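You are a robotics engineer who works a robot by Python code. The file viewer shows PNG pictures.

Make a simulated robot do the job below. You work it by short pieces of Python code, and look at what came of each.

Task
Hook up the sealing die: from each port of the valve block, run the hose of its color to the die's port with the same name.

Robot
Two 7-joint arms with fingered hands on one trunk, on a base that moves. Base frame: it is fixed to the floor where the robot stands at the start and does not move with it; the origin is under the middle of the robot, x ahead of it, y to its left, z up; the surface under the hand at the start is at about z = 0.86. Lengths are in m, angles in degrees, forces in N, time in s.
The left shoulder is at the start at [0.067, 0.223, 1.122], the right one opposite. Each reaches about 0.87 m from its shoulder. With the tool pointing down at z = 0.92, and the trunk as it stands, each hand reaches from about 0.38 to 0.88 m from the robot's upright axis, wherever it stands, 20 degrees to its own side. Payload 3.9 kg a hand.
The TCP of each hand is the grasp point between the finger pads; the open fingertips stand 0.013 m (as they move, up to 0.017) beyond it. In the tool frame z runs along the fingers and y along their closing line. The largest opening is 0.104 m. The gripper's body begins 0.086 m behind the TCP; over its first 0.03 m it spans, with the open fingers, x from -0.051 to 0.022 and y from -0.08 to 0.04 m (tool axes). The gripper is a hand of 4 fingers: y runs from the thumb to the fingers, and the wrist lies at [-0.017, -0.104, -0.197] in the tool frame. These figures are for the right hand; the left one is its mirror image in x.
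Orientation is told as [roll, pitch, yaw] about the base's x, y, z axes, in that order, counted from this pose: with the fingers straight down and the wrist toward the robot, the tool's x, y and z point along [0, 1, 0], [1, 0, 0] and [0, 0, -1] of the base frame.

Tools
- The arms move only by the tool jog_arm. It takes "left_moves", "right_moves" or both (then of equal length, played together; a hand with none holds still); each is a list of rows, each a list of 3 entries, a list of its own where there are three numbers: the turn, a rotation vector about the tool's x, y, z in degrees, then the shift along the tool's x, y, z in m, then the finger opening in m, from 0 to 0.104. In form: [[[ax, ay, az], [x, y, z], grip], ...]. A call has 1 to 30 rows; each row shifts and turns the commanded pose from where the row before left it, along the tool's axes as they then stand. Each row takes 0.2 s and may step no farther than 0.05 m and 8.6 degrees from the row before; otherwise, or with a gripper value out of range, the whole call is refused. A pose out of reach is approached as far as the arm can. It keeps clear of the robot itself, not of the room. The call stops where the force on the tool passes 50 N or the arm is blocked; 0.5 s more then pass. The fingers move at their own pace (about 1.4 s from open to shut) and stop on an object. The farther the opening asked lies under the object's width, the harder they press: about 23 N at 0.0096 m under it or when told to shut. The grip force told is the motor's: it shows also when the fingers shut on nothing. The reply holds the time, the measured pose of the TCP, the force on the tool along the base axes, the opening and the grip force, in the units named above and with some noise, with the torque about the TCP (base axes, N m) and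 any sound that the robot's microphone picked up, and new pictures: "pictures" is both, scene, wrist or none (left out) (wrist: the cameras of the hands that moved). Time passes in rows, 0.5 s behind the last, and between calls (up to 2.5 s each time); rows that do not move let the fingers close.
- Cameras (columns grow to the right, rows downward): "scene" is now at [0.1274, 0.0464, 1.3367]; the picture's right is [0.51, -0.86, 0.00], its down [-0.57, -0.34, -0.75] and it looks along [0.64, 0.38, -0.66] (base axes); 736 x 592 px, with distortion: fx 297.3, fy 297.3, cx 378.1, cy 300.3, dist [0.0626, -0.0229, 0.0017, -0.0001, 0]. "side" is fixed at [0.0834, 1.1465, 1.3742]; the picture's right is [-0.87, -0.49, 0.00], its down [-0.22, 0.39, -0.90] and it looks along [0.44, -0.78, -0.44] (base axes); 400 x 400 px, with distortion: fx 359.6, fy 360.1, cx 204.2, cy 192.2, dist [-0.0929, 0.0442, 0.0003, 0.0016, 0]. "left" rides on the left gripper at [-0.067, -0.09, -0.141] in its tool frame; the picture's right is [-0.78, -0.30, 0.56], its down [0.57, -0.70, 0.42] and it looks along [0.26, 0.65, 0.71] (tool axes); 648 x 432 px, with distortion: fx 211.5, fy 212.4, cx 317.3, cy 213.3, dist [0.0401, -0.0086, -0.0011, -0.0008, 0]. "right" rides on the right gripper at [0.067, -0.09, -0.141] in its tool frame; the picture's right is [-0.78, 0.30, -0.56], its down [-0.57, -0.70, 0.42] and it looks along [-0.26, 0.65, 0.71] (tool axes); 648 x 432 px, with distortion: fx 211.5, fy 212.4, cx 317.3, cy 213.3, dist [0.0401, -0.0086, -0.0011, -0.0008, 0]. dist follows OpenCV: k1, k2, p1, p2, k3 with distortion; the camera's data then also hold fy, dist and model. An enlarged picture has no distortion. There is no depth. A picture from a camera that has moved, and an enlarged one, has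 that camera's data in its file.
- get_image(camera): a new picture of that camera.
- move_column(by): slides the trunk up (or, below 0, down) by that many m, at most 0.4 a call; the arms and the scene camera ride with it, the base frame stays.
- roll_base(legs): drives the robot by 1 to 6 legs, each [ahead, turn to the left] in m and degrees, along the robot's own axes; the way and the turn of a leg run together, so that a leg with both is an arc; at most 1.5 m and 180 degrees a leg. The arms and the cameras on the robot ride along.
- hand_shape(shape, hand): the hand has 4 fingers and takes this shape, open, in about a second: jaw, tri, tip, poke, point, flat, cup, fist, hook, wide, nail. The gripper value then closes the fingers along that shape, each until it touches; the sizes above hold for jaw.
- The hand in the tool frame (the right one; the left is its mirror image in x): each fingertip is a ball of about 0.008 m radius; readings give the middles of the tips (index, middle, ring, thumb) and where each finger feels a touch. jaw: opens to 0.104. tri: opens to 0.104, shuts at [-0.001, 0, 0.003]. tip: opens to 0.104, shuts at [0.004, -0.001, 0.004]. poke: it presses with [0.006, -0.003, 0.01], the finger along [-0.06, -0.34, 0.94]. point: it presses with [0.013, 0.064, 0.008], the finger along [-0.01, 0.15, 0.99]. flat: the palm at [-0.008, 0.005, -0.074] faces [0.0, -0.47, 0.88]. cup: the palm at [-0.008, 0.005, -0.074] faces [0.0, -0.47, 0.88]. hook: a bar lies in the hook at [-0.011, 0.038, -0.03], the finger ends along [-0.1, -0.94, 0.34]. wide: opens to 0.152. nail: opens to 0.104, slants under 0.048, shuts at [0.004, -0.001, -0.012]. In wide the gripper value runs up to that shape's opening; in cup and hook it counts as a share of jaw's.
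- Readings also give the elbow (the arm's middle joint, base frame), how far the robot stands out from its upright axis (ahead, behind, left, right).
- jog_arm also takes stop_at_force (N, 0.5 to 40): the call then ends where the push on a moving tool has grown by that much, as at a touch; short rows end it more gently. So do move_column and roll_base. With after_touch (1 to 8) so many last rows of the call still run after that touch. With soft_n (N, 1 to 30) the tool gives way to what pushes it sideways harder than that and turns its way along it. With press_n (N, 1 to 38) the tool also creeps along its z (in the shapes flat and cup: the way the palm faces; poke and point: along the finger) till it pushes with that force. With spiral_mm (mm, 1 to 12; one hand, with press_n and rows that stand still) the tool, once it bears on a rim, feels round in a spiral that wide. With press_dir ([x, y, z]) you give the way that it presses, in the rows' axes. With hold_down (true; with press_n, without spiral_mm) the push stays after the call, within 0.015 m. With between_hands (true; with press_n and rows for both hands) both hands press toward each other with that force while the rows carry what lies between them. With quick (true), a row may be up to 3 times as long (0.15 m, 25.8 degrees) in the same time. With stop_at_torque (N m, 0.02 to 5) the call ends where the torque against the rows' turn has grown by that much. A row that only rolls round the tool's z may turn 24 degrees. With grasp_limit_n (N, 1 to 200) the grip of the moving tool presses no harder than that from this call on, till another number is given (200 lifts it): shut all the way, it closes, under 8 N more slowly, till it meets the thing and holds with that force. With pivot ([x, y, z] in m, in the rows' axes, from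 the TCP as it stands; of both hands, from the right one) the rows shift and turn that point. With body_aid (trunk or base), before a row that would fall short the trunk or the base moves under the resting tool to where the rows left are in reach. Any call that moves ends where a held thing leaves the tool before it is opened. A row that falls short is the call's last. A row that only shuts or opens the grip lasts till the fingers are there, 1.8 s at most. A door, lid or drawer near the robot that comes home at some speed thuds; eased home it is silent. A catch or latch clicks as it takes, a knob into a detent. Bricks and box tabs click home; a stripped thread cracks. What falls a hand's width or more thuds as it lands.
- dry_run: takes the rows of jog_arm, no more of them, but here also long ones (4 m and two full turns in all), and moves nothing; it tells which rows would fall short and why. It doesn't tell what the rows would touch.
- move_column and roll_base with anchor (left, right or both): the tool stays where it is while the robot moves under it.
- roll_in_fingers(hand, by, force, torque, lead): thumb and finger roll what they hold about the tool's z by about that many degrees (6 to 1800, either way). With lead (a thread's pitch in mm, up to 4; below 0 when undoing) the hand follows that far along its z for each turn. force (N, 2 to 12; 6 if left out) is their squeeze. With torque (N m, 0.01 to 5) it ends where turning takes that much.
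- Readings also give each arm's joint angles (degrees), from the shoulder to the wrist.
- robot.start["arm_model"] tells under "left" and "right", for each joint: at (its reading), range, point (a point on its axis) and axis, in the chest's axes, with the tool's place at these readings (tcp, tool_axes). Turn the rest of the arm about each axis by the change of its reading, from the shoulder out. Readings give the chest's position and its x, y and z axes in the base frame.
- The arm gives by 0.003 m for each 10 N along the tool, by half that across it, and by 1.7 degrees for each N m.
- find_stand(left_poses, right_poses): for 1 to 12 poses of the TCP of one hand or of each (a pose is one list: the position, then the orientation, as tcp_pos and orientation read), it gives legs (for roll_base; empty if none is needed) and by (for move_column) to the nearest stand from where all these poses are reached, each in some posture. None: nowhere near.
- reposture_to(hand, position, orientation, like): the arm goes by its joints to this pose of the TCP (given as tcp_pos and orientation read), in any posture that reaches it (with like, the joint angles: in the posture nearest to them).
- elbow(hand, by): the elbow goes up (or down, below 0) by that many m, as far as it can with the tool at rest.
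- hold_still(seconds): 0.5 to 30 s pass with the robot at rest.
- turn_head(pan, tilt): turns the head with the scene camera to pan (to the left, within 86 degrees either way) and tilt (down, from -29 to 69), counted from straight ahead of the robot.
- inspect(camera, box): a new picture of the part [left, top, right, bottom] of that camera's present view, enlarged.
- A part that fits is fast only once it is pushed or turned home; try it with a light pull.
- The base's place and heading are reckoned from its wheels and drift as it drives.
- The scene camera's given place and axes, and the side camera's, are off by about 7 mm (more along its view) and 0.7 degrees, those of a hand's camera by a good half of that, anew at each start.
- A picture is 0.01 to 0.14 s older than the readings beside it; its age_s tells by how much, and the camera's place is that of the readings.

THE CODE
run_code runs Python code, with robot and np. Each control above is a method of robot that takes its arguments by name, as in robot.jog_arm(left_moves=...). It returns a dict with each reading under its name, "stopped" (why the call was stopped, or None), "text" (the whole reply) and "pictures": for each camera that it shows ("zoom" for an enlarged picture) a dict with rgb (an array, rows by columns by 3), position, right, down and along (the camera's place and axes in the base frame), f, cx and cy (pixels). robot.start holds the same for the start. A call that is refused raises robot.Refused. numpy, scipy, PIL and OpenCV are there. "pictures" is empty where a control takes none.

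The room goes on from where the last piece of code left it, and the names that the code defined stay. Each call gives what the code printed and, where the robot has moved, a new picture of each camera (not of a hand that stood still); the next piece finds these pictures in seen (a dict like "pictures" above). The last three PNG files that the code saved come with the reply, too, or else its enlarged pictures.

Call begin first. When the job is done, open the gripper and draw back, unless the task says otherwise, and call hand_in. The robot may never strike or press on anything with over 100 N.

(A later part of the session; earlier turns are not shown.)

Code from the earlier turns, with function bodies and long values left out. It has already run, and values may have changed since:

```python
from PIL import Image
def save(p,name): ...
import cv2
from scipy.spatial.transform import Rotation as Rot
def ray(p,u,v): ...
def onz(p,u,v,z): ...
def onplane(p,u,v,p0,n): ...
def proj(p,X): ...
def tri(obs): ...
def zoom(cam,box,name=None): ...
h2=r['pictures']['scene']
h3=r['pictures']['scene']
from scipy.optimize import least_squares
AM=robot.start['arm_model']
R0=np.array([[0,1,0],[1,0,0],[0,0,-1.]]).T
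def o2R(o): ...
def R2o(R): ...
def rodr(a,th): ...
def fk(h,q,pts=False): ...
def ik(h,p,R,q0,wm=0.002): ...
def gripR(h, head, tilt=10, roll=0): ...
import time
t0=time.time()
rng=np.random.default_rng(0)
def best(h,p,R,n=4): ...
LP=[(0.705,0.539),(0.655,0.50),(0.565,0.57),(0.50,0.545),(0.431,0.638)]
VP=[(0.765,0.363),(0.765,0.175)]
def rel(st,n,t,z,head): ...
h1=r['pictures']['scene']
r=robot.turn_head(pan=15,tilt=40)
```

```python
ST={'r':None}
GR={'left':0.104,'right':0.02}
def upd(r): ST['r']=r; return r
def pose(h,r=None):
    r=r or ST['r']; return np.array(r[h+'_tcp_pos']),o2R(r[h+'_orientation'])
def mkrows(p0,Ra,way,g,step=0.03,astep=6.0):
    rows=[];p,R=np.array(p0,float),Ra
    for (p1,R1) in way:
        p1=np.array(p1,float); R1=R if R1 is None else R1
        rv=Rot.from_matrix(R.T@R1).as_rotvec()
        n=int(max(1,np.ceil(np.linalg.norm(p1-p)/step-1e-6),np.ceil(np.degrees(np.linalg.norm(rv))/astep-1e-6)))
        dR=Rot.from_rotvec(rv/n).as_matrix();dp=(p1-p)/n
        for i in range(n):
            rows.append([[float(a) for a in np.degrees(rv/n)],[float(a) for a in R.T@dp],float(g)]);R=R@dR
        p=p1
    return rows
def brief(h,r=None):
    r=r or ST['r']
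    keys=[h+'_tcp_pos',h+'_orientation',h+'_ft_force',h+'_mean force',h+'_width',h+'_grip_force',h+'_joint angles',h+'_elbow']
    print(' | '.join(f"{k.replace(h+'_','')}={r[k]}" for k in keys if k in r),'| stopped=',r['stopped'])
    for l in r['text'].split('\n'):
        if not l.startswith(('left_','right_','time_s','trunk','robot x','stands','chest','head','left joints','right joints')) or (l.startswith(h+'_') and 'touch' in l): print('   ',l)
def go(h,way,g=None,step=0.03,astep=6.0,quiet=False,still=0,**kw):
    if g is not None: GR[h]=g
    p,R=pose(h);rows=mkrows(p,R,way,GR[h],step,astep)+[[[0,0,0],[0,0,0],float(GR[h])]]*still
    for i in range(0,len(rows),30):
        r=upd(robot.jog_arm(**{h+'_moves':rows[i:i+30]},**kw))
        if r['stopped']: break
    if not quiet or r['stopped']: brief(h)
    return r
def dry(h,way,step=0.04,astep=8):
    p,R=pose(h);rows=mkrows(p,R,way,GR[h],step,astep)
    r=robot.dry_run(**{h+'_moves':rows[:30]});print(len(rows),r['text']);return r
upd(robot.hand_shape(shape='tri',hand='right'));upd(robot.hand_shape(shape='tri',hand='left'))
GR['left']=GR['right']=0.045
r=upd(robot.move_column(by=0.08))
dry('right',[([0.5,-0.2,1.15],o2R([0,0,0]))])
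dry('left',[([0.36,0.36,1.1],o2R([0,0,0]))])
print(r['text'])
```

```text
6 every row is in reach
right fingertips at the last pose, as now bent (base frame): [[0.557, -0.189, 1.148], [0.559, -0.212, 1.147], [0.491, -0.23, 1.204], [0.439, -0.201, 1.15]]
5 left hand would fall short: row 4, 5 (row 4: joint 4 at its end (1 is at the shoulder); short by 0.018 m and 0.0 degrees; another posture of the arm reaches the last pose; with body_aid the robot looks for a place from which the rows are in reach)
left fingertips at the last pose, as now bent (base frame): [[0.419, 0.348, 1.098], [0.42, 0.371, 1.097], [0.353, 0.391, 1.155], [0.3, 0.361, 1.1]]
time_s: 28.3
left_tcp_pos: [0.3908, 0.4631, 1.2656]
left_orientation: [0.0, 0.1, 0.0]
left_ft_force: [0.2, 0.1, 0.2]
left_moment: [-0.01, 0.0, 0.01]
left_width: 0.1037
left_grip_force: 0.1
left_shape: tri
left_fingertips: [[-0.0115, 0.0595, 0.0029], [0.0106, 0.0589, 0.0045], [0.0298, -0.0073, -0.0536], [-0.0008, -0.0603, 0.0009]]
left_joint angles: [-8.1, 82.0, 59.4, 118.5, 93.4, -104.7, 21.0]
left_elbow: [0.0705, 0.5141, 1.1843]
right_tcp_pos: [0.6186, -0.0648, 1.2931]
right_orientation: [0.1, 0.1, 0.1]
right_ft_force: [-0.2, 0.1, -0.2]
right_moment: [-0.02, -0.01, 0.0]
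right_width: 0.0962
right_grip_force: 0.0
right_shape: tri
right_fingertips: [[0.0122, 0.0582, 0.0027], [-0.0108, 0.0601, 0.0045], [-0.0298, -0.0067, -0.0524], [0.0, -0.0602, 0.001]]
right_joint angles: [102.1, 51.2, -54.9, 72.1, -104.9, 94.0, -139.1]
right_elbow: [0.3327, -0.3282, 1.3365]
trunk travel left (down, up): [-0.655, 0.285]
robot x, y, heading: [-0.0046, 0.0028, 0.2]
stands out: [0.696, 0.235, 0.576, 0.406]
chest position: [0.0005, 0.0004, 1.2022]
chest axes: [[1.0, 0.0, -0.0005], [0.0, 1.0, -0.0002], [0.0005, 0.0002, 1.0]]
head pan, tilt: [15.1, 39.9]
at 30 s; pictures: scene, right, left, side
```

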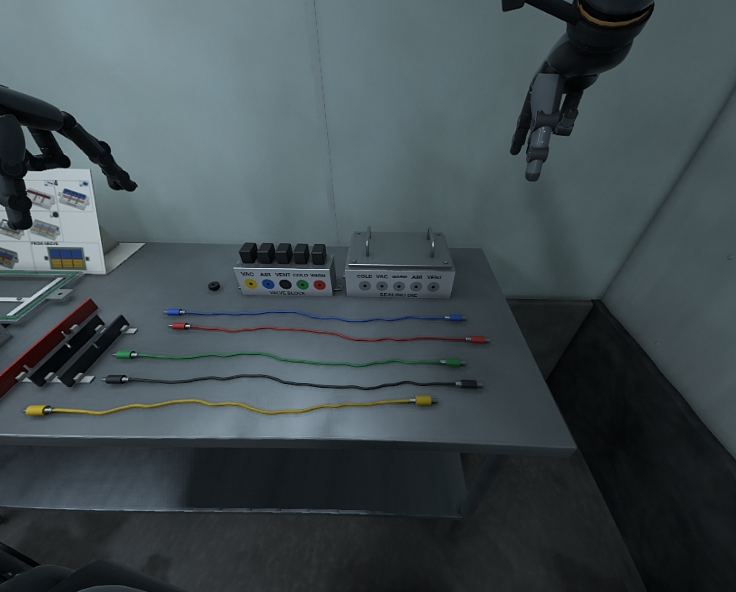

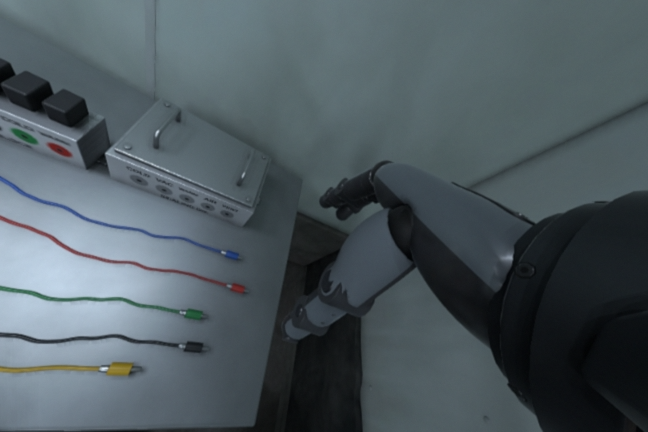

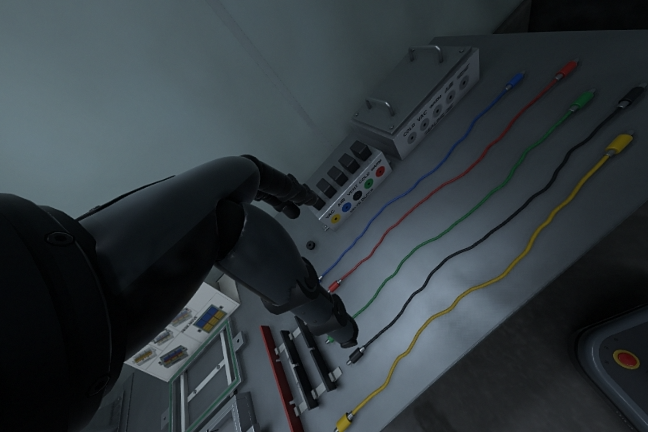

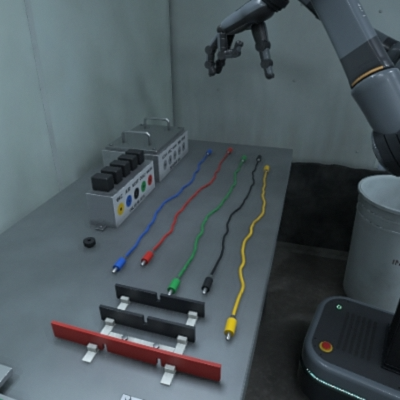

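```python
sd=seen['side']
for uv in [(303,352),(330,298)]: print(onz(sd,*uv,0.25))
go('right',[([0.5,-0.2,1.2],o2R([0,0,0]))])
r=upd(robot.roll_base(legs=[[0,100],[0.6,0],[0,-87]]))
print(r['text'])
```

```text
[0.2124 0.1652 0.25  ]
[ 0.1878 -0.1788  0.25  ]
tcp_pos=[0.4979, -0.2015, 1.203] | orientation=[0.1, 0.0, 0.1] | ft_force=[0.0, -0.5, 0.1] | width=0.0441 | grip_force=0.2 | joint angles=[78.1, 91.0, -45.3, 113.4, -91.7, 83.4, -135.7] | elbow=[0.193, -0.4792, 1.2952] | stopped= None
time_s: 45.8
left_tcp_pos: [0.1138, 1.1321, 1.2662]
left_orientation: [-0.1, 0.0, 14.7]
left_ft_force: [0.2, -0.1, 0.0]
left_moment: [-0.02, 0.01, 0.02]
left_width: 0.1037
left_grip_force: 0.0
left_shape: tri
left_fingertips: [[-0.0115, 0.0595, 0.0029], [0.0106, 0.0589, 0.0045], [0.0298, -0.0073, -0.0536], [-0.0008, -0.0603, 0.0009]]
left_joint angles: [-8.0, 82.1, 59.4, 118.4, 93.5, -104.9, 20.9]
left_elbow: [-0.2074, 1.0976, 1.1855]
right_tcp_pos: [0.3894, 0.5145, 1.2027]
right_orientation: [0.0, 0.0, 14.9]
right_ft_force: [0.0, -0.2, 0.5]
right_moment: [-0.01, -0.01, 0.0]
right_width: 0.0441
right_grip_force: 0.0
right_shape: tri
right_fingertips: [[0.0091, 0.0301, 0.0043], [-0.0114, 0.0302, 0.004], [-0.0304, -0.0066, -0.054], [-0.0011, -0.0306, 0.0032]]
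right_joint angles: [78.0, 90.9, -45.2, 113.3, -91.8, 83.4, -135.7]
right_elbow: [0.1684, 0.1718, 1.2998]
trunk travel left (down, up): [-0.656, 0.284]
robot x, y, heading: [-0.1415, 0.5826, 15.0]
stands out: [0.564, 0.244, 0.576, 0.547]
chest position: [-0.1436, 0.5835, 1.2028]
chest axes: [[0.9667, 0.2559, -0.0001], [-0.2559, 0.9667, -0.0004], [0.0, 0.0004, 1.0]]
head pan, tilt: [15.1, 39.9]
at 46 s; pictures: scene, right, left, side
```

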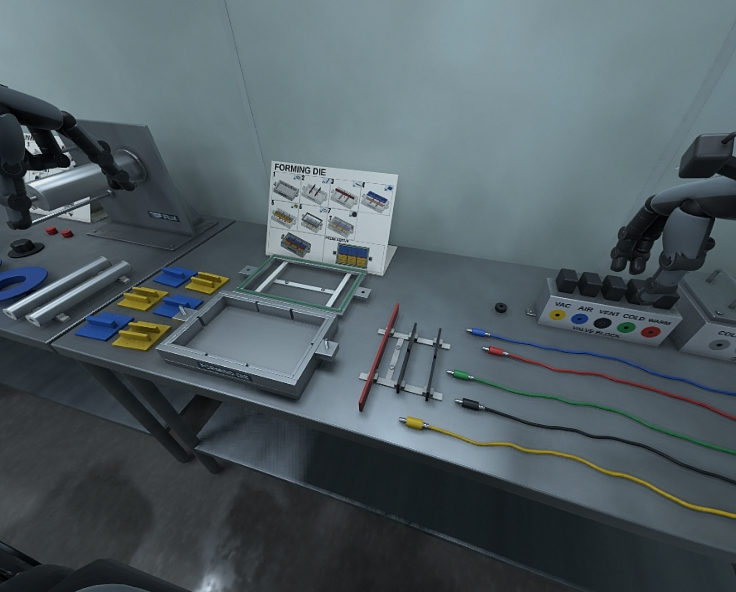

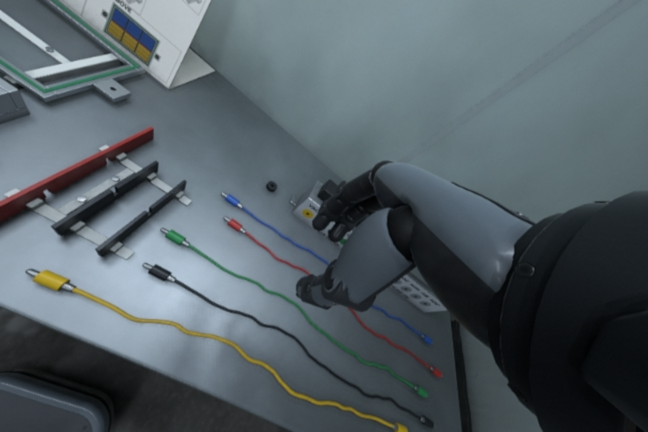

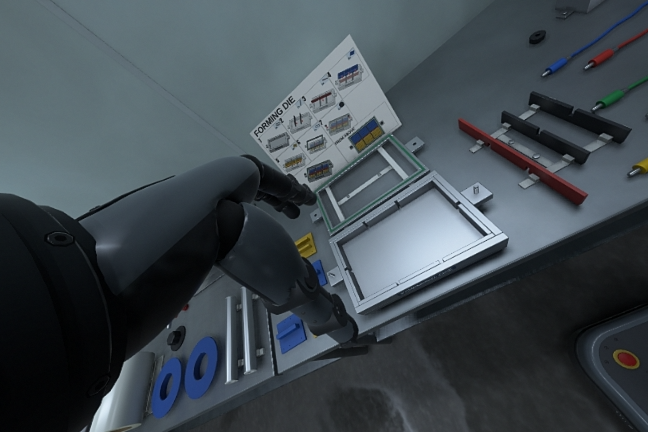

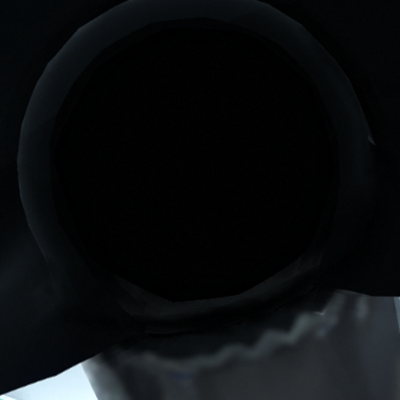

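```python
r=upd(robot.roll_base(legs=[[0.07,0]]))
p,R=pose('left')
go('left',[(p+[-0.08,0.16,-0.14],Rot.from_euler('z',25,degrees=True).as_matrix()@R)])
go('right',[([0.55,0.25,1.2],o2R([0,0,-10]))])
r=upd(robot.turn_head(pan=-12,tilt=45)); print(r['robot x, y, heading'])
```

```text
tcp_pos=[0.1043, 1.3083, 1.1286] | orientation=[-0.3, 0.1, 39.6] | ft_force=[0.6, 0.1, -0.2] | width=0.0453 | grip_force=0.0 | joint angles=[-23.6, 63.7, 58.3, 111.9, 67.2, -92.8, 14.1] | elbow=[-0.1975, 1.0768, 1.1105] | stopped= None
tcp_pos=[0.5489, 0.2494, 1.2035] | orientation=[0.2, 0.3, -9.8] | ft_force=[0.2, 0.6, 0.1] | width=0.0441 | grip_force=0.1 | joint angles=[61.6, 115.5, -49.9, 90.0, -82.3, 69.1, -156.9] | elbow=[0.1244, 0.1467, 1.327] | stopped= None
[-0.0817, 0.6004, 14.8]
at 53 s; pictures: scene, right, left, side
```

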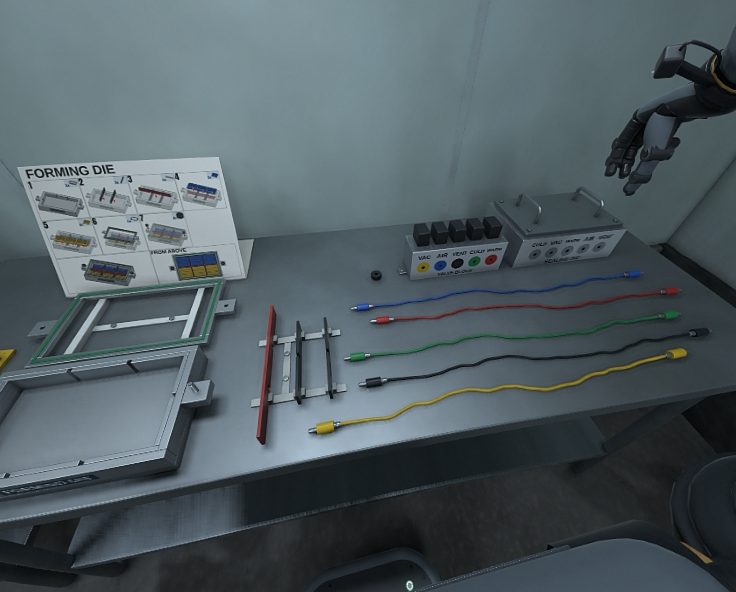

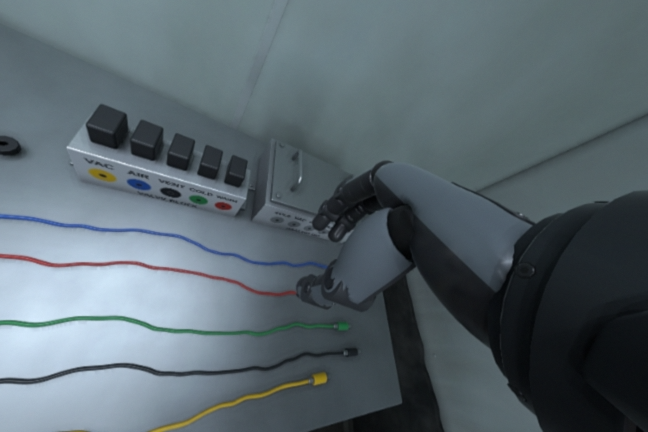

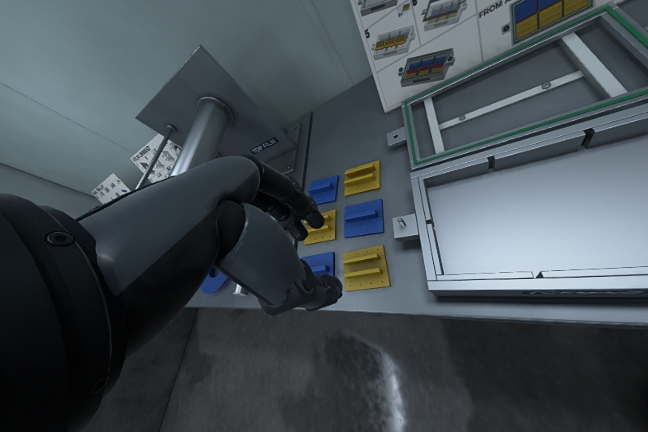

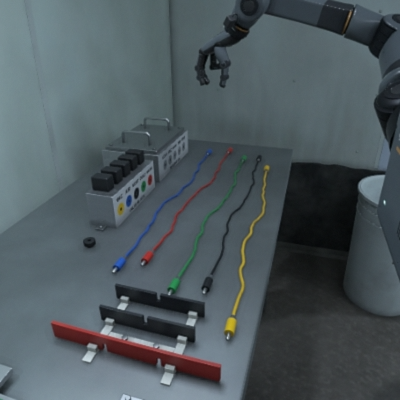

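```python
def zoomat(cam,X,half=30,name=None,p=None):
    p=p or robot.get_image(camera=cam)['pictures'][cam]
    u,v=proj(p,X);H,W=p['rgb'].shape[:2];hh=half*H/W
    u=np.clip(u,half,W-half);v=np.clip(v,hh,H-hh)
    return zoom(cam,[u-half,v-hh,u+half,v+hh],name)
zs=zoom('scene',[395,205,515,301],'a.png')
zr=zoom('right',[60,95,260,228],'b.png')
zp=zoom('scene',[295,285,415,445],'c.png')
dry('right',[([0.55,0.40,1.05],gripR('right',13))])
```

```text
9 every row is in reach
right fingertips at the last pose, as now bent (base frame): [[0.568, 0.375, 1.045], [0.548, 0.37, 1.041], [0.512, 0.4, 1.095], [0.545, 0.432, 1.044]]
at 53 s; pictures: scene, side, a.png, b.png, c.png
```

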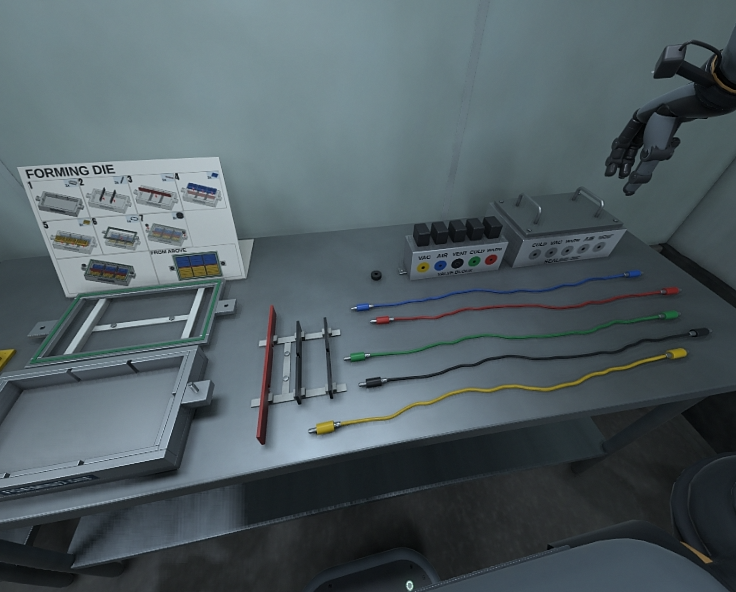

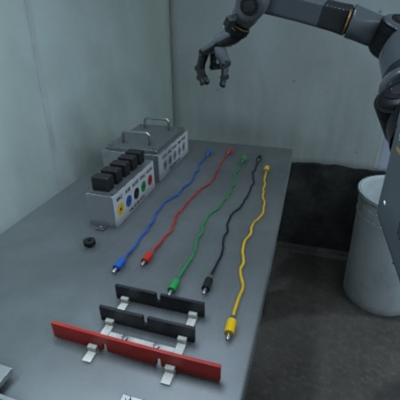

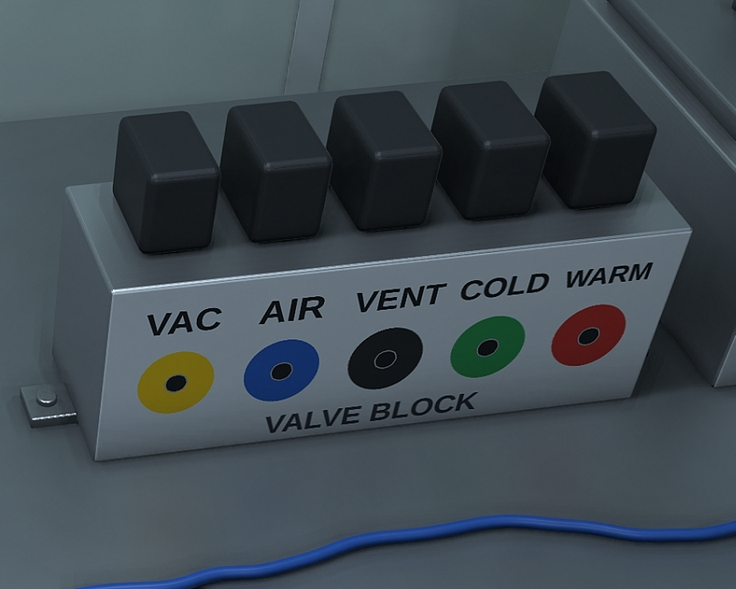

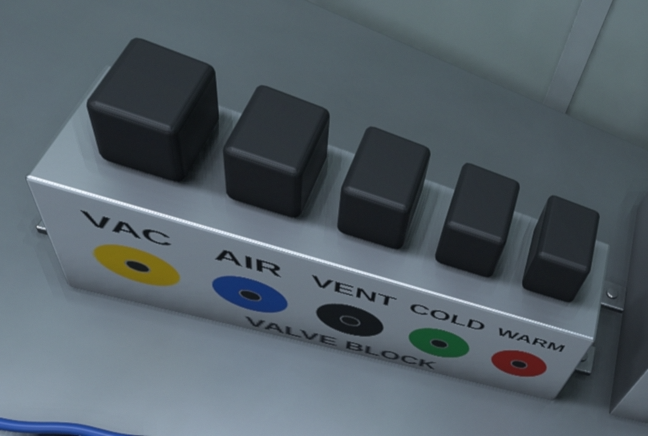

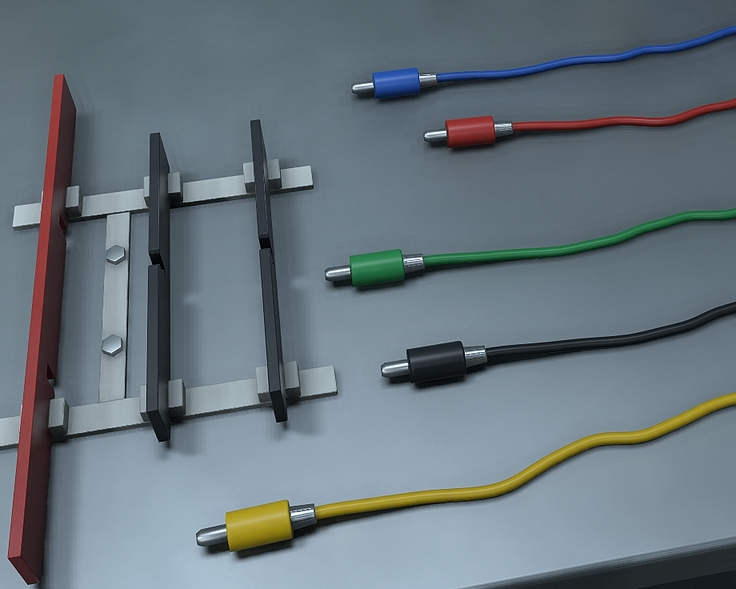

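```python
def colmask(rgb,c):
    hsv=cv2.cvtColor(cv2.GaussianBlur(rgb,(3,3),0),cv2.COLOR_RGB2HSV);H,S,V=[hsv[...,i].astype(int) for i in range(3)]
    if c=='yellow': m=(H>15)&(H<38)&(S>110)&(V>35)
    if c=='blue': m=(H>102)&(H<125)&(S>135)&(V>45)
    if c=='green': m=(H>58)&(H<86)&(S>100)&(V>30)
    if c=='red': m=((H<9)|(H>168))&(S>100)&(V>30)
    return m.astype(np.uint8)
def colhole(p,c):
    cs,hi=cv2.findContours(colmask(p['rgb'],c),cv2.RETR_CCOMP,cv2.CHAIN_APPROX_NONE);out=[]
    for i,k in enumerate(cs):
        par=hi[0][i][3]
        if par>=0 and len(k)>12:
            a,A=cv2.contourArea(k),cv2.contourArea(cs[par])
            if 0.04<a/A<0.2 and A>300:
                M=cv2.moments(k);out.append((a,M['m10']/M['m00'],M['m01']/M['m00']))
    return max(out)[1:] if out else None
VCOL=['yellow','blue','black','green','red']
def boxfor(p,pts,mar=12):
    uv=np.array([proj(p,X) for X in pts]);H,W=p['rgb'].shape[:2]
    lo=np.maximum(uv.min(0)-mar,0);hi=np.minimum(uv.max(0)+mar,[W,H]);return [lo[0],lo[1],hi[0],hi[1]]
Vp=[tri([(zs,*a),(zr,*b)]) for a,b in zip([(176,382),(282,371),(385,359),(487,347),(588,335)],[(137,265),(250,294),(350,320),(439,343),(519,364)])]
print(Vp); Vp=np.array([v[0] for v in Vp])
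views=[]
def vview(h,name=None):
    r=upd(robot.hold_still(seconds=0.5));p=robot.get_image(camera=h)['pictures'][h]
    z=zoom(h,boxfor(p,Vp,22),name);obs={i:colhole(z,c) for i,c in enumerate(VCOL) if c!='black'}
    obs={i:o for i,o in obs.items() if o}
    views.append((z,pose(h),obs));print({i:(np.array(o)-proj(z,Vp[i])).round(1) for i,o in obs.items()})
vview('right')
go('right',[([0.55,0.36,1.05],gripR('right',13))]); vview('right','a.png')
go('right',[([0.60,0.42,0.97],gripR('right',13))]); vview('right','b.png')
go('right',[([0.50,0.45,0.97],gripR('right',40,20))]); vview('right','c.png')
```

```text
[(array([0.6884, 0.5229, 0.9058]), [0.0066, 0.0066]), (array([0.6988, 0.4759, 0.9061]), [0.0062, 0.0062]), (array([0.7092, 0.4293, 0.9066]), [0.0062, 0.0062]), (array([0.7191, 0.3829, 0.9078]), [0.0061, 0.0061]), (array([0.7284, 0.3366, 0.9096]), [0.006, 0.006])]
{0: array([ 7.3, 16.8]), 1: array([ 5.5, 14.8]), 3: array([ 4.6, 12. ]), 4: array([ 4.3, 10.6])}
tcp_pos=[0.5518, 0.3595, 1.0485] | orientation=[10.3, 0.0, -77.2] | ft_force=[0.2, -0.6, 0.0] | width=0.0441 | grip_force=0.0 | joint angles=[64.6, 85.3, -55.6, 100.3, -119.4, 104.6, -59.8] | elbow=[0.2533, 0.1918, 1.2523] | stopped= None
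{0: array([51.7, -1. ]), 1: array([37.3,  4.6]), 3: array([21.7,  8.3]), 4: array([16.2,  9.2])}
tcp_pos=[0.5994, 0.4203, 0.9704] | orientation=[9.8, 0.1, -77.1] | ft_force=[-0.1, -0.3, -0.7] | width=0.0441 | grip_force=0.1 | joint angles=[65.1, 67.0, -60.8, 85.6, -128.0, 102.0, -56.8] | elbow=[0.3059, 0.2546, 1.202] | stopped= None
{0: array([47.3,  1.2]), 1: array([33.1,  7.1]), 3: array([17.6, 10.8])}
tcp_pos=[0.5003, 0.4485, 0.9693] | orientation=[19.7, -0.1, -50.2] | ft_force=[0.1, 0.2, 0.5] | width=0.0441 | grip_force=0.1 | joint angles=[55.5, 88.8, -58.6, 123.1, -130.0, 82.8, -54.5] | elbow=[0.2312, 0.177, 1.2391] | stopped= None
{0: array([27.4, 26.7]), 1: array([20.7, 24.8]), 3: array([11.8, 22.8]), 4: array([ 7.3, 22.9])}
at 61 s; pictures: scene, right, side, a.png, b.png, c.png
```

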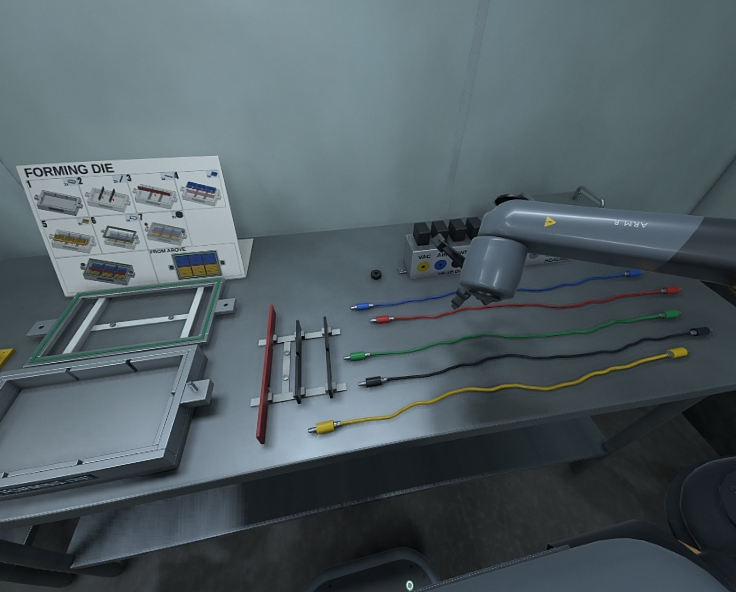

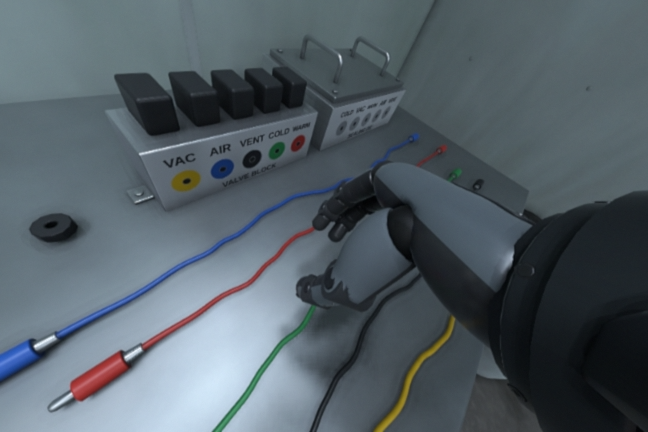

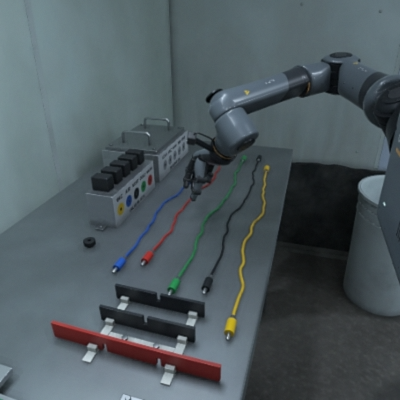

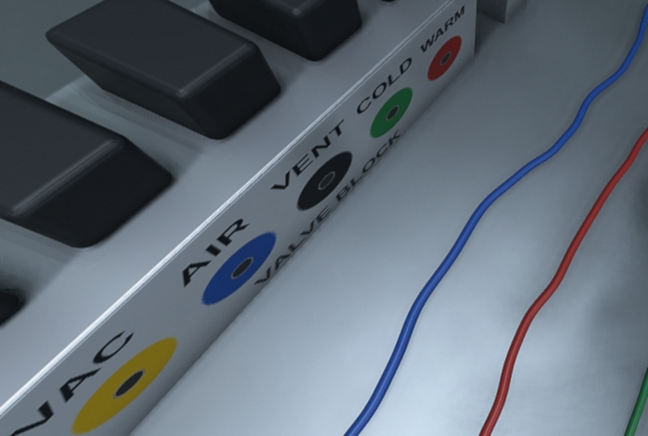

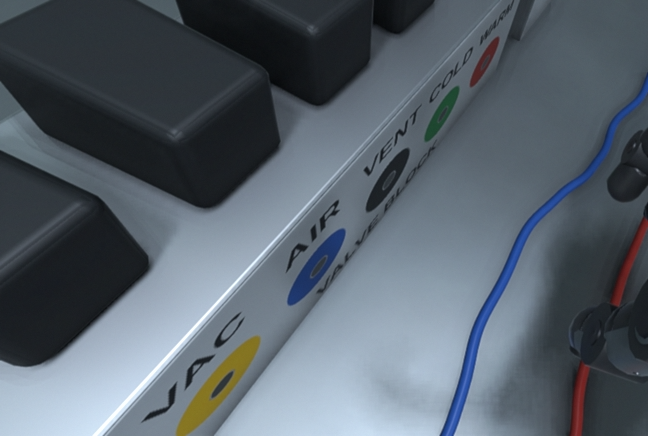

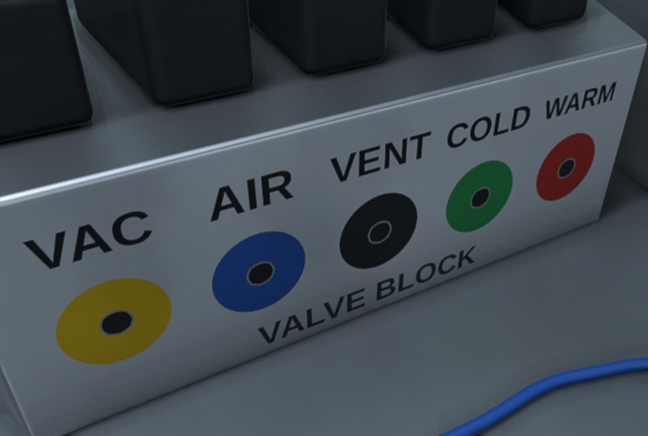

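```python
go('right',[([0.55,0.42,1.0],gripR('right',75,10))],quiet=True); vview('right','a.png')
go('right',[([0.58,0.33,1.0],gripR('right',100,10,-15))],quiet=True); vview('right','b.png')
go('right',[([0.58,0.38,0.98],gripR('right',45,30,10))],quiet=True); vview('right','c.png')
go('right',[([0.60,0.38,0.96],gripR('right',20,35,-10))]); vview('right')
def corr(p,pose_,d):
    q=dict(p);Rt=pose_[1];dR=Rt@Rot.from_rotvec(d[3:]).as_matrix()@Rt.T
    q['position']=np.array(p['position'])+Rt@d[:3]
    for k in('right','down','along'): q[k]=dR@np.array(p[k])
    return q
def portsof(x): 
    t=np.array([np.sin(x[3]),-np.cos(x[3]),0]);return np.array([x[:3]+t*x[4]*(i-2) for i in range(5)])
def bundle(views,P0,d0=None,sig=(0.004,0.008)):
    d0=np.zeros(6) if d0 is None else d0
    def f(x):
        P=portsof(x[:5]);res=[]
        for z,ps,obs in views:
            q=corr(z,ps,x[5:])
            for i,o in obs.items():
                oo,d=ray(q,*o);e=(P[i]-oo)-d*((P[i]-oo)@d);res+=list(e/0.0005)
        return np.r_[res,(x[5:8]-d0[:3])/sig[0],(x[8:]-d0[3:])/sig[1]]
    s=least_squares(f,np.r_[P0[2],np.radians(13),0.047,d0]);cov=np.linalg.inv(s.jac.T@s.jac)
    print('x',s.x,'head',np.degrees(s.x[3]),'\nsd',np.sqrt(np.diag(cov)),'rms mm',np.sqrt(np.mean(s.fun[:-6]**2))*0.5,'max',np.abs(s.fun[:-6]).max()*.5)
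    return s.x
xb=bundle(views,Vp);Vp=portsof(xb);DC={'right':xb[5:]};print(Vp)
```

```text
{0: array([ 6.6, 26. ]), 1: array([ 3.6, 23.2]), 3: array([-1.1, 19.5])}
{0: array([-0.9, 12.6]), 1: array([-1.6, 11.6]), 3: array([-2.2, 11.4]), 4: array([-3.4, 11.5])}
{0: array([33.8, 18.1]), 1: array([27.1, 18.8]), 3: array([18.4, 19.1]), 4: array([14.2, 19.6])}
tcp_pos=[0.6003, 0.3818, 0.9621] | orientation=[35.0, -9.7, -69.7] | ft_force=[0.3, 0.2, -0.2] | width=0.0439 | grip_force=0.0 | joint angles=[26.8, 69.7, -27.5, 110.6, -163.0, 91.2, -52.9] | elbow=[0.2267, 0.1833, 1.1211] | stopped= None
{0: array([45.1,  1. ]), 1: array([31.8,  4.9]), 3: array([18.7,  7.3]), 4: array([14.1,  8.4])}
x [ 0.7027  0.4296  0.9025  0.2293  0.0482  0.0047 -0.0076 -0.0038 -0.003  -0.0027  0.0031] head 13.140763913230883 
sd [0.0003 0.0003 0.0006 0.0024 0.0001 0.0007 0.0008 0.0007 0.002  0.0015 0.0018] rms mm 0.38142143958769664 max 0.9156419962234041
[[0.6808 0.5235 0.9025]
 [0.6918 0.4766 0.9025]
 [0.7027 0.4296 0.9025]
 [0.7137 0.3827 0.9025]
 [0.7246 0.3358 0.9025]]
at 72 s; pictures: scene, right, side, a.png, b.png, c.png
```

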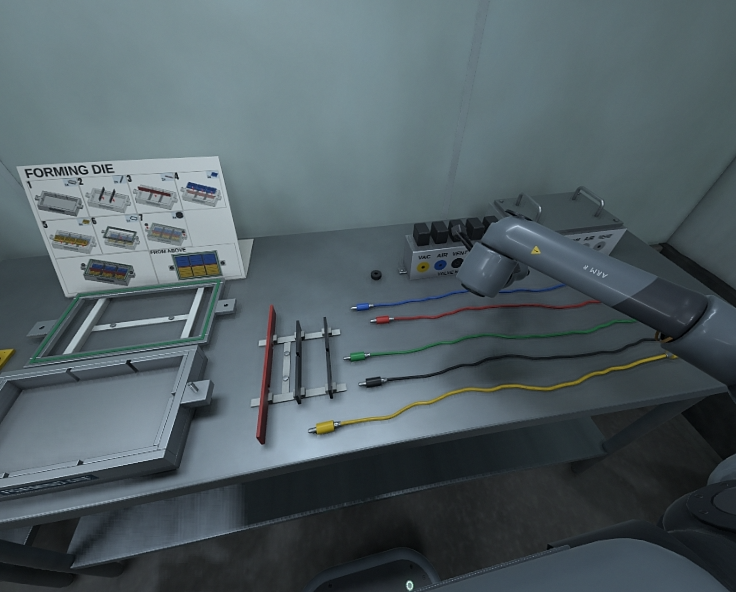

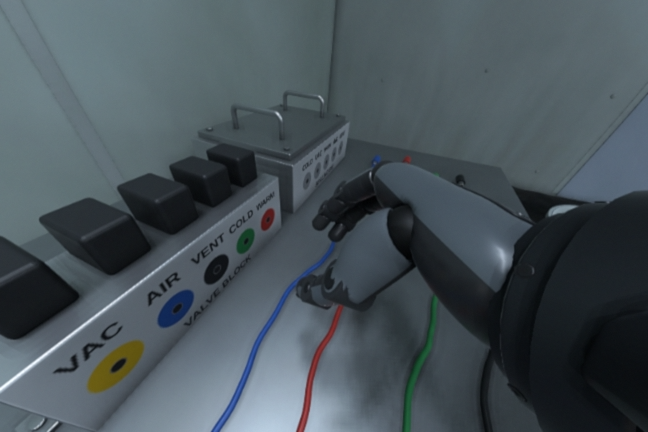

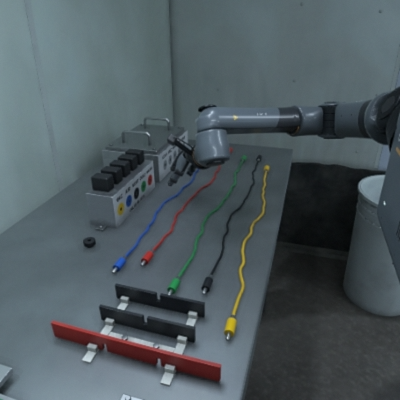

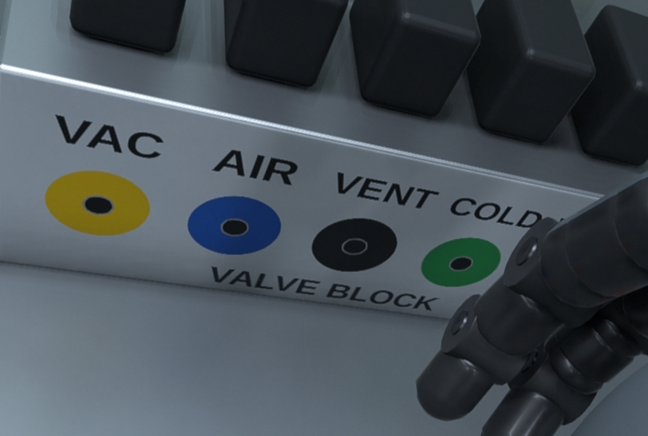

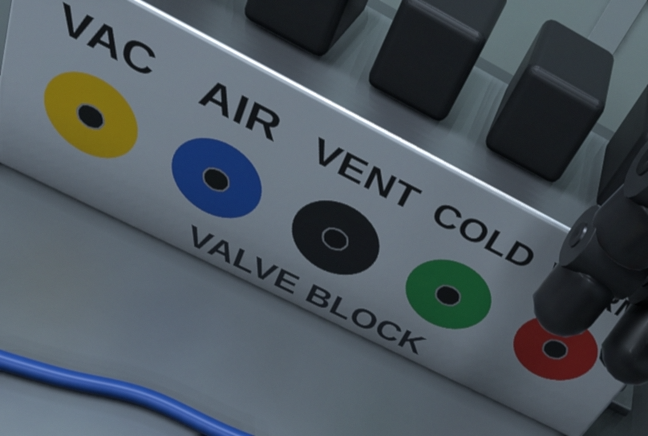

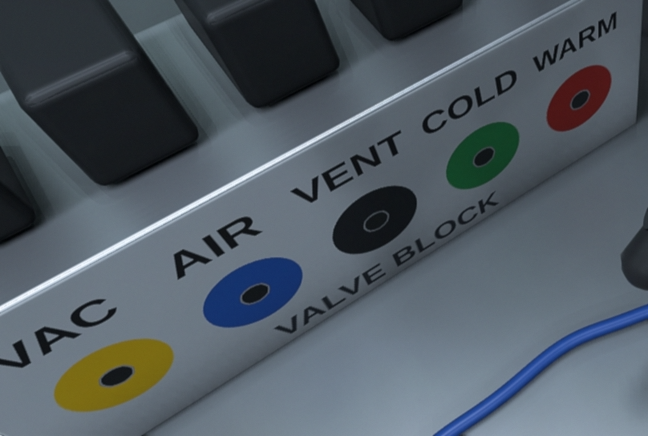

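```python
HD=np.degrees(xb[3]);NV=np.array([np.cos(xb[3]),np.sin(xb[3]),0]);TV=np.array([-NV[1],NV[0],0]);UP=np.array([0,0,1.])
q=corr(*views[3][:2],DC['right'])
for uv in [(598,219),(75,430),(646,42),(5,196)]: print(onplane(q,*uv,Vp[2],NV))
q=corr(*views[5][:2],DC['right'])
for uv in [(5,164),(540,425)]: print(onplane(q,*uv,Vp[2],NV))
def cam(h):
    r=upd(robot.hold_still(seconds=0.5));p=robot.get_image(camera=h)['pictures'][h];return corr(p,pose(h),DC[h])
def hz(h,pts,mar=15,name=None):
    p=cam(h);z=zoom(h,boxfor(p,pts,mar),name);return corr(z,pose(h),DC[h])
print(onz(zp,397,83,0.87),onz(zp,353,88,0.87),onz(zp,437,78,0.87))
go('right',[([0.56,0.45,1.0],gripR('right',60,10)),([0.57,0.66,0.97],gripR('right',103,10))])
```

```text
[0.7319 0.3047 0.8628]
[0.6758 0.5447 0.8622]
[0.7316 0.3059 0.9561]
[0.6767 0.541  0.9569]
[0.6749 0.5487 0.8632]
[0.7282 0.3205 0.8615]
[0.5732 0.6811 0.87  ] [0.5671 0.7103 0.87  ] [0.5792 0.6544 0.87  ]
tcp_pos=[0.5728, 0.6569, 0.9677] | orientation=[9.8, -0.1, 12.7] | ft_force=[0.2, -0.7, -0.4] | width=0.0439 | grip_force=0.1 | joint angles=[51.9, 51.5, -41.6, 90.6, -128.4, 67.5, -132.1] | elbow=[0.311, 0.2888, 1.1266] | stopped= None
at 76 s; pictures: scene, right, side
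```

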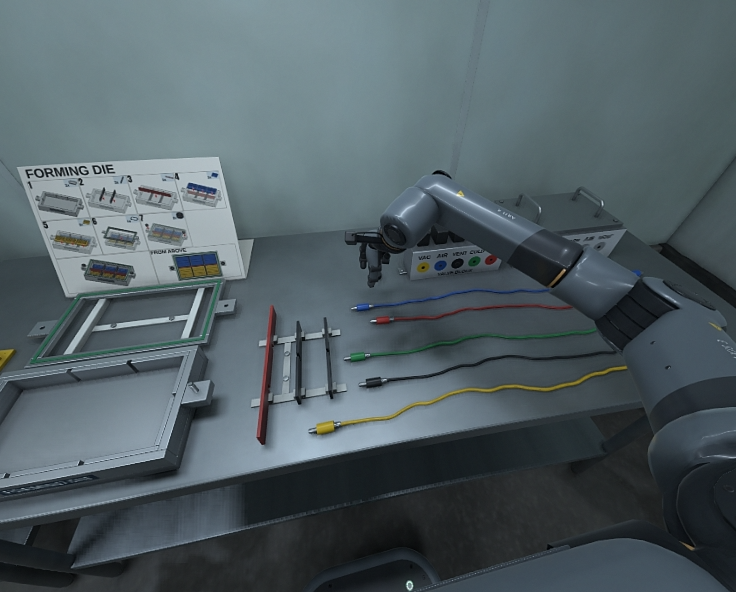

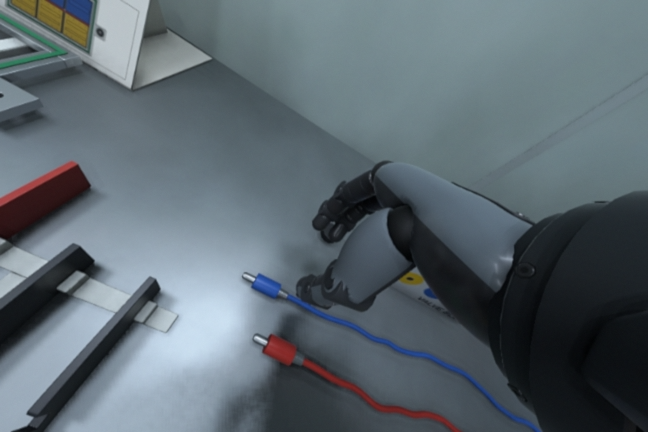

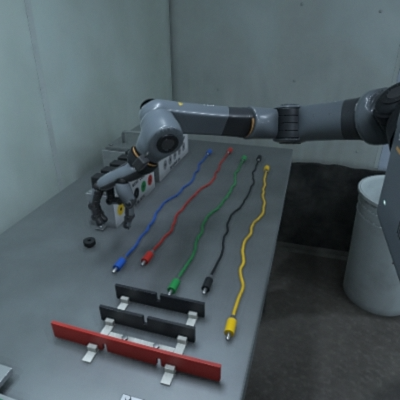

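```python
ZT=0.8625
zb=hz('right',[[0.567,0.71,0.872],[0.579,0.654,0.872]],12,'a.png');brief('right')
zf=hz('right',[pose('right')[0]+pose('right')[1]@np.array(t) for t in np.array(ST['r']['right_fingertips'])[[0,3]]],22)
def projn(p,X):
    X=np.asarray(X,float)-np.array(p['position']);z=X@p['along']
    return np.stack([p['cx']+p['f']*(X@p['right'])/z,p['cy']+p['f']*(X@p['down'])/z],-1)
im=zf['rgb'].copy();p,R=pose('right')
for t in ST['r']['right_fingertips'][:]:
    X=p+R@np.array(t);uv=projn(zf,X);cv2.circle(im,tuple(uv.round().astype(int)),int(zf['f']*0.008/((X-zf['position'])@zf['along'])),(255,255,0),1)
Image.fromarray(im).save('b.png')
zr2=hz('right',[onz(zp,424,137,0.872),onz(zp,513,128,0.872)],12,'c.png')
```

```text
tcp_pos=[0.573, 0.657, 0.9676] | orientation=[9.8, -0.1, 12.6] | ft_force=[0.2, 0.2, 0.2] | mean force=[-0.02, -0.39, -0.08] | width=0.0439 | grip_force=0.1 | joint angles=[51.9, 51.5, -41.5, 90.6, -128.4, 67.5, -132.0] | elbow=[0.311, 0.2888, 1.1266] | stopped= None
at 77 s; pictures: scene, side, a.png, b.png, c.png
```

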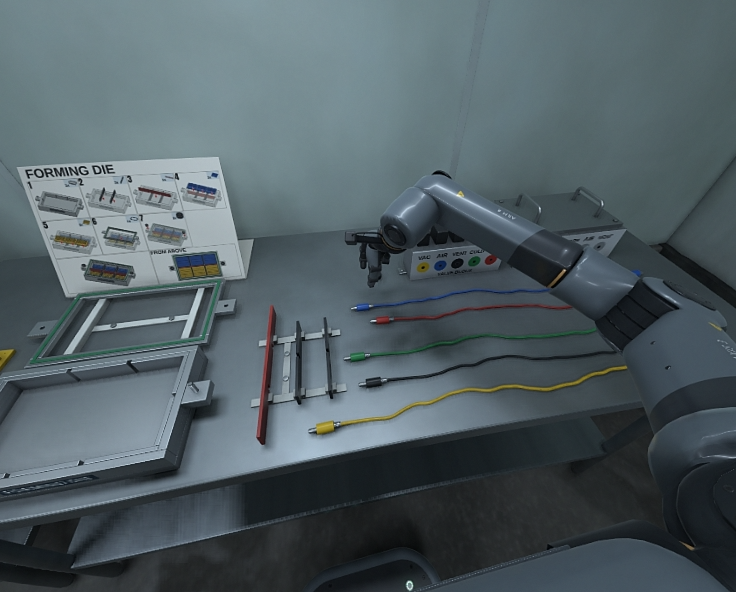

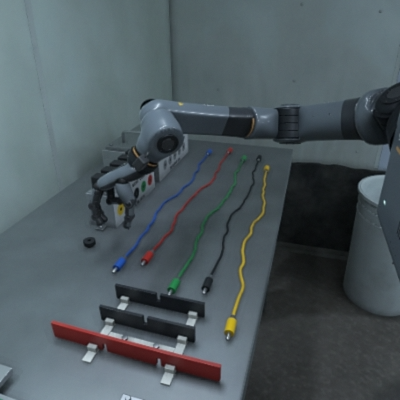

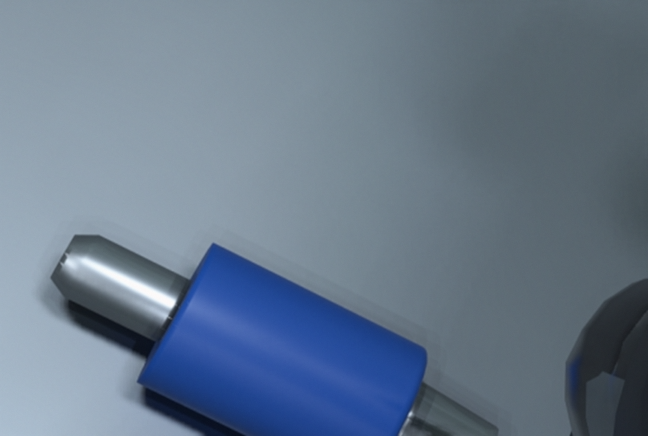

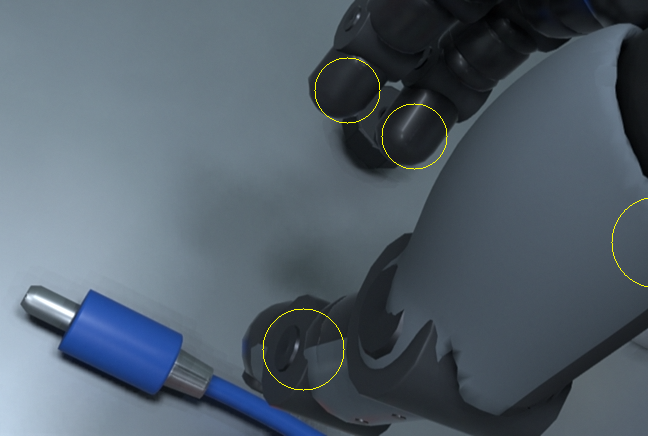

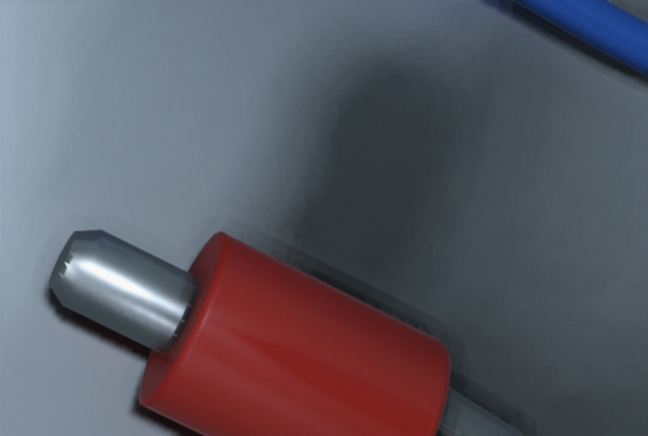

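```python
from scipy.spatial import ConvexHull
from scipy.ndimage import map_coordinates, gaussian_filter
def axv(hd,pt): return np.array([np.cos(pt)*np.cos(hd),np.cos(pt)*np.sin(hd),np.sin(pt)])
ANG=np.linspace(0,2*np.pi,72,endpoint=False)
def rings(F,a,prof):
    e1=np.cross(a,[0.01,0.02,1.]);e1/=np.linalg.norm(e1);e2=np.cross(a,e1)
    c=np.cos(ANG)[:,None]*e1+np.sin(ANG)[:,None]*e2
    return np.concatenate([F+a*s+c*r for s,r in prof])
def hullsd(uv,pts):
    H=ConvexHull(uv);return (pts@H.equations[:,:2].T+H.equations[:,2]).max(1)
PD=dict(rb=0.0095,Lb=0.032,rn=0.0045,Ln=0.016)
def profs(d):
    return [(0,d['rb']),(-d['Lb']+0.001,d['rb']),(-d['Lb'],d['rb']-0.001)],[(0,d['rn']),(d['Ln']-0.003,d['rn']),(d['Ln'],d['rn']*0.62)]
def bodycontour(z,c,near):
    m=cv2.morphologyEx(colmask(z['rgb'],c),cv2.MORPH_OPEN,np.ones((3,3),np.uint8))
    cs,_=cv2.findContours(m,cv2.RETR_EXTERNAL,cv2.CHAIN_APPROX_NONE)
    k=max(cs,key=lambda k:cv2.pointPolygonTest(k,tuple(map(float,near)),True))[:,0].astype(float)
    H,W=m.shape;return k[(k[:,0]>1)&(k[:,1]>1)&(k[:,0]<W-2)&(k[:,1]<H-2)]
def overlay(z,F,a,name,extra=[]):
    im=z['rgb'].copy()
    im=(255*(im/255.)**0.75).astype(np.uint8)
    for pr in profs(PD):
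        uv=projn(z,rings(F,a,pr));H=uv[ConvexHull(uv).vertices];cv2.polylines(im,[(H*16).astype(np.int32)],True,(255,0,255),1,cv2.LINE_AA,4)
    for X in extra:
        cv2.drawMarker(im,tuple(int(v) for v in projn(z,X).round()),(0,255,255),cv2.MARKER_CROSS,12,1)
    Image.fromarray(im).save(name)
zb=hz('right',[[0.567,0.71,0.872],[0.579,0.654,0.872]],28)
F0=onz(zf,76,320,0.872);kb=bodycontour(zb,'blue',projn(zb,F0-0.016*TV))
kf=bodycontour(zf,'blue',(120,342))
def f(x):
    d=dict(PD,rb=x[3],Lb=x[4]);F=np.array([x[0],x[1],ZT+x[3]]);a=axv(x[2],0)
    return np.r_[hullsd(projn(zb,rings(F,a,profs(d)[0])),kb)+0.5,hullsd(projn(zf,rings(F,a,profs(d)[0])),kf)+0.5]
s=least_squares(f,[F0[0],F0[1],np.radians(103),0.0095,0.032],x_scale=[.001,.001,.03,.001,.001],loss='soft_l1');print(s.x,np.degrees(s.x[2]),np.std(s.fun))
PD['rb'],PD['Lb']=s.x[3:];Fb=np.array([s.x[0],s.x[1],ZT+s.x[3]]);ab=axv(s.x[2],0)
overlay(zb,Fb,ab,'a.png')
```

```text
[0.5518 0.6903 1.7982 0.0089 0.0294] 103.03141041196749 0.5467561827222989
at 78 s; pictures: scene, side, a.png
```

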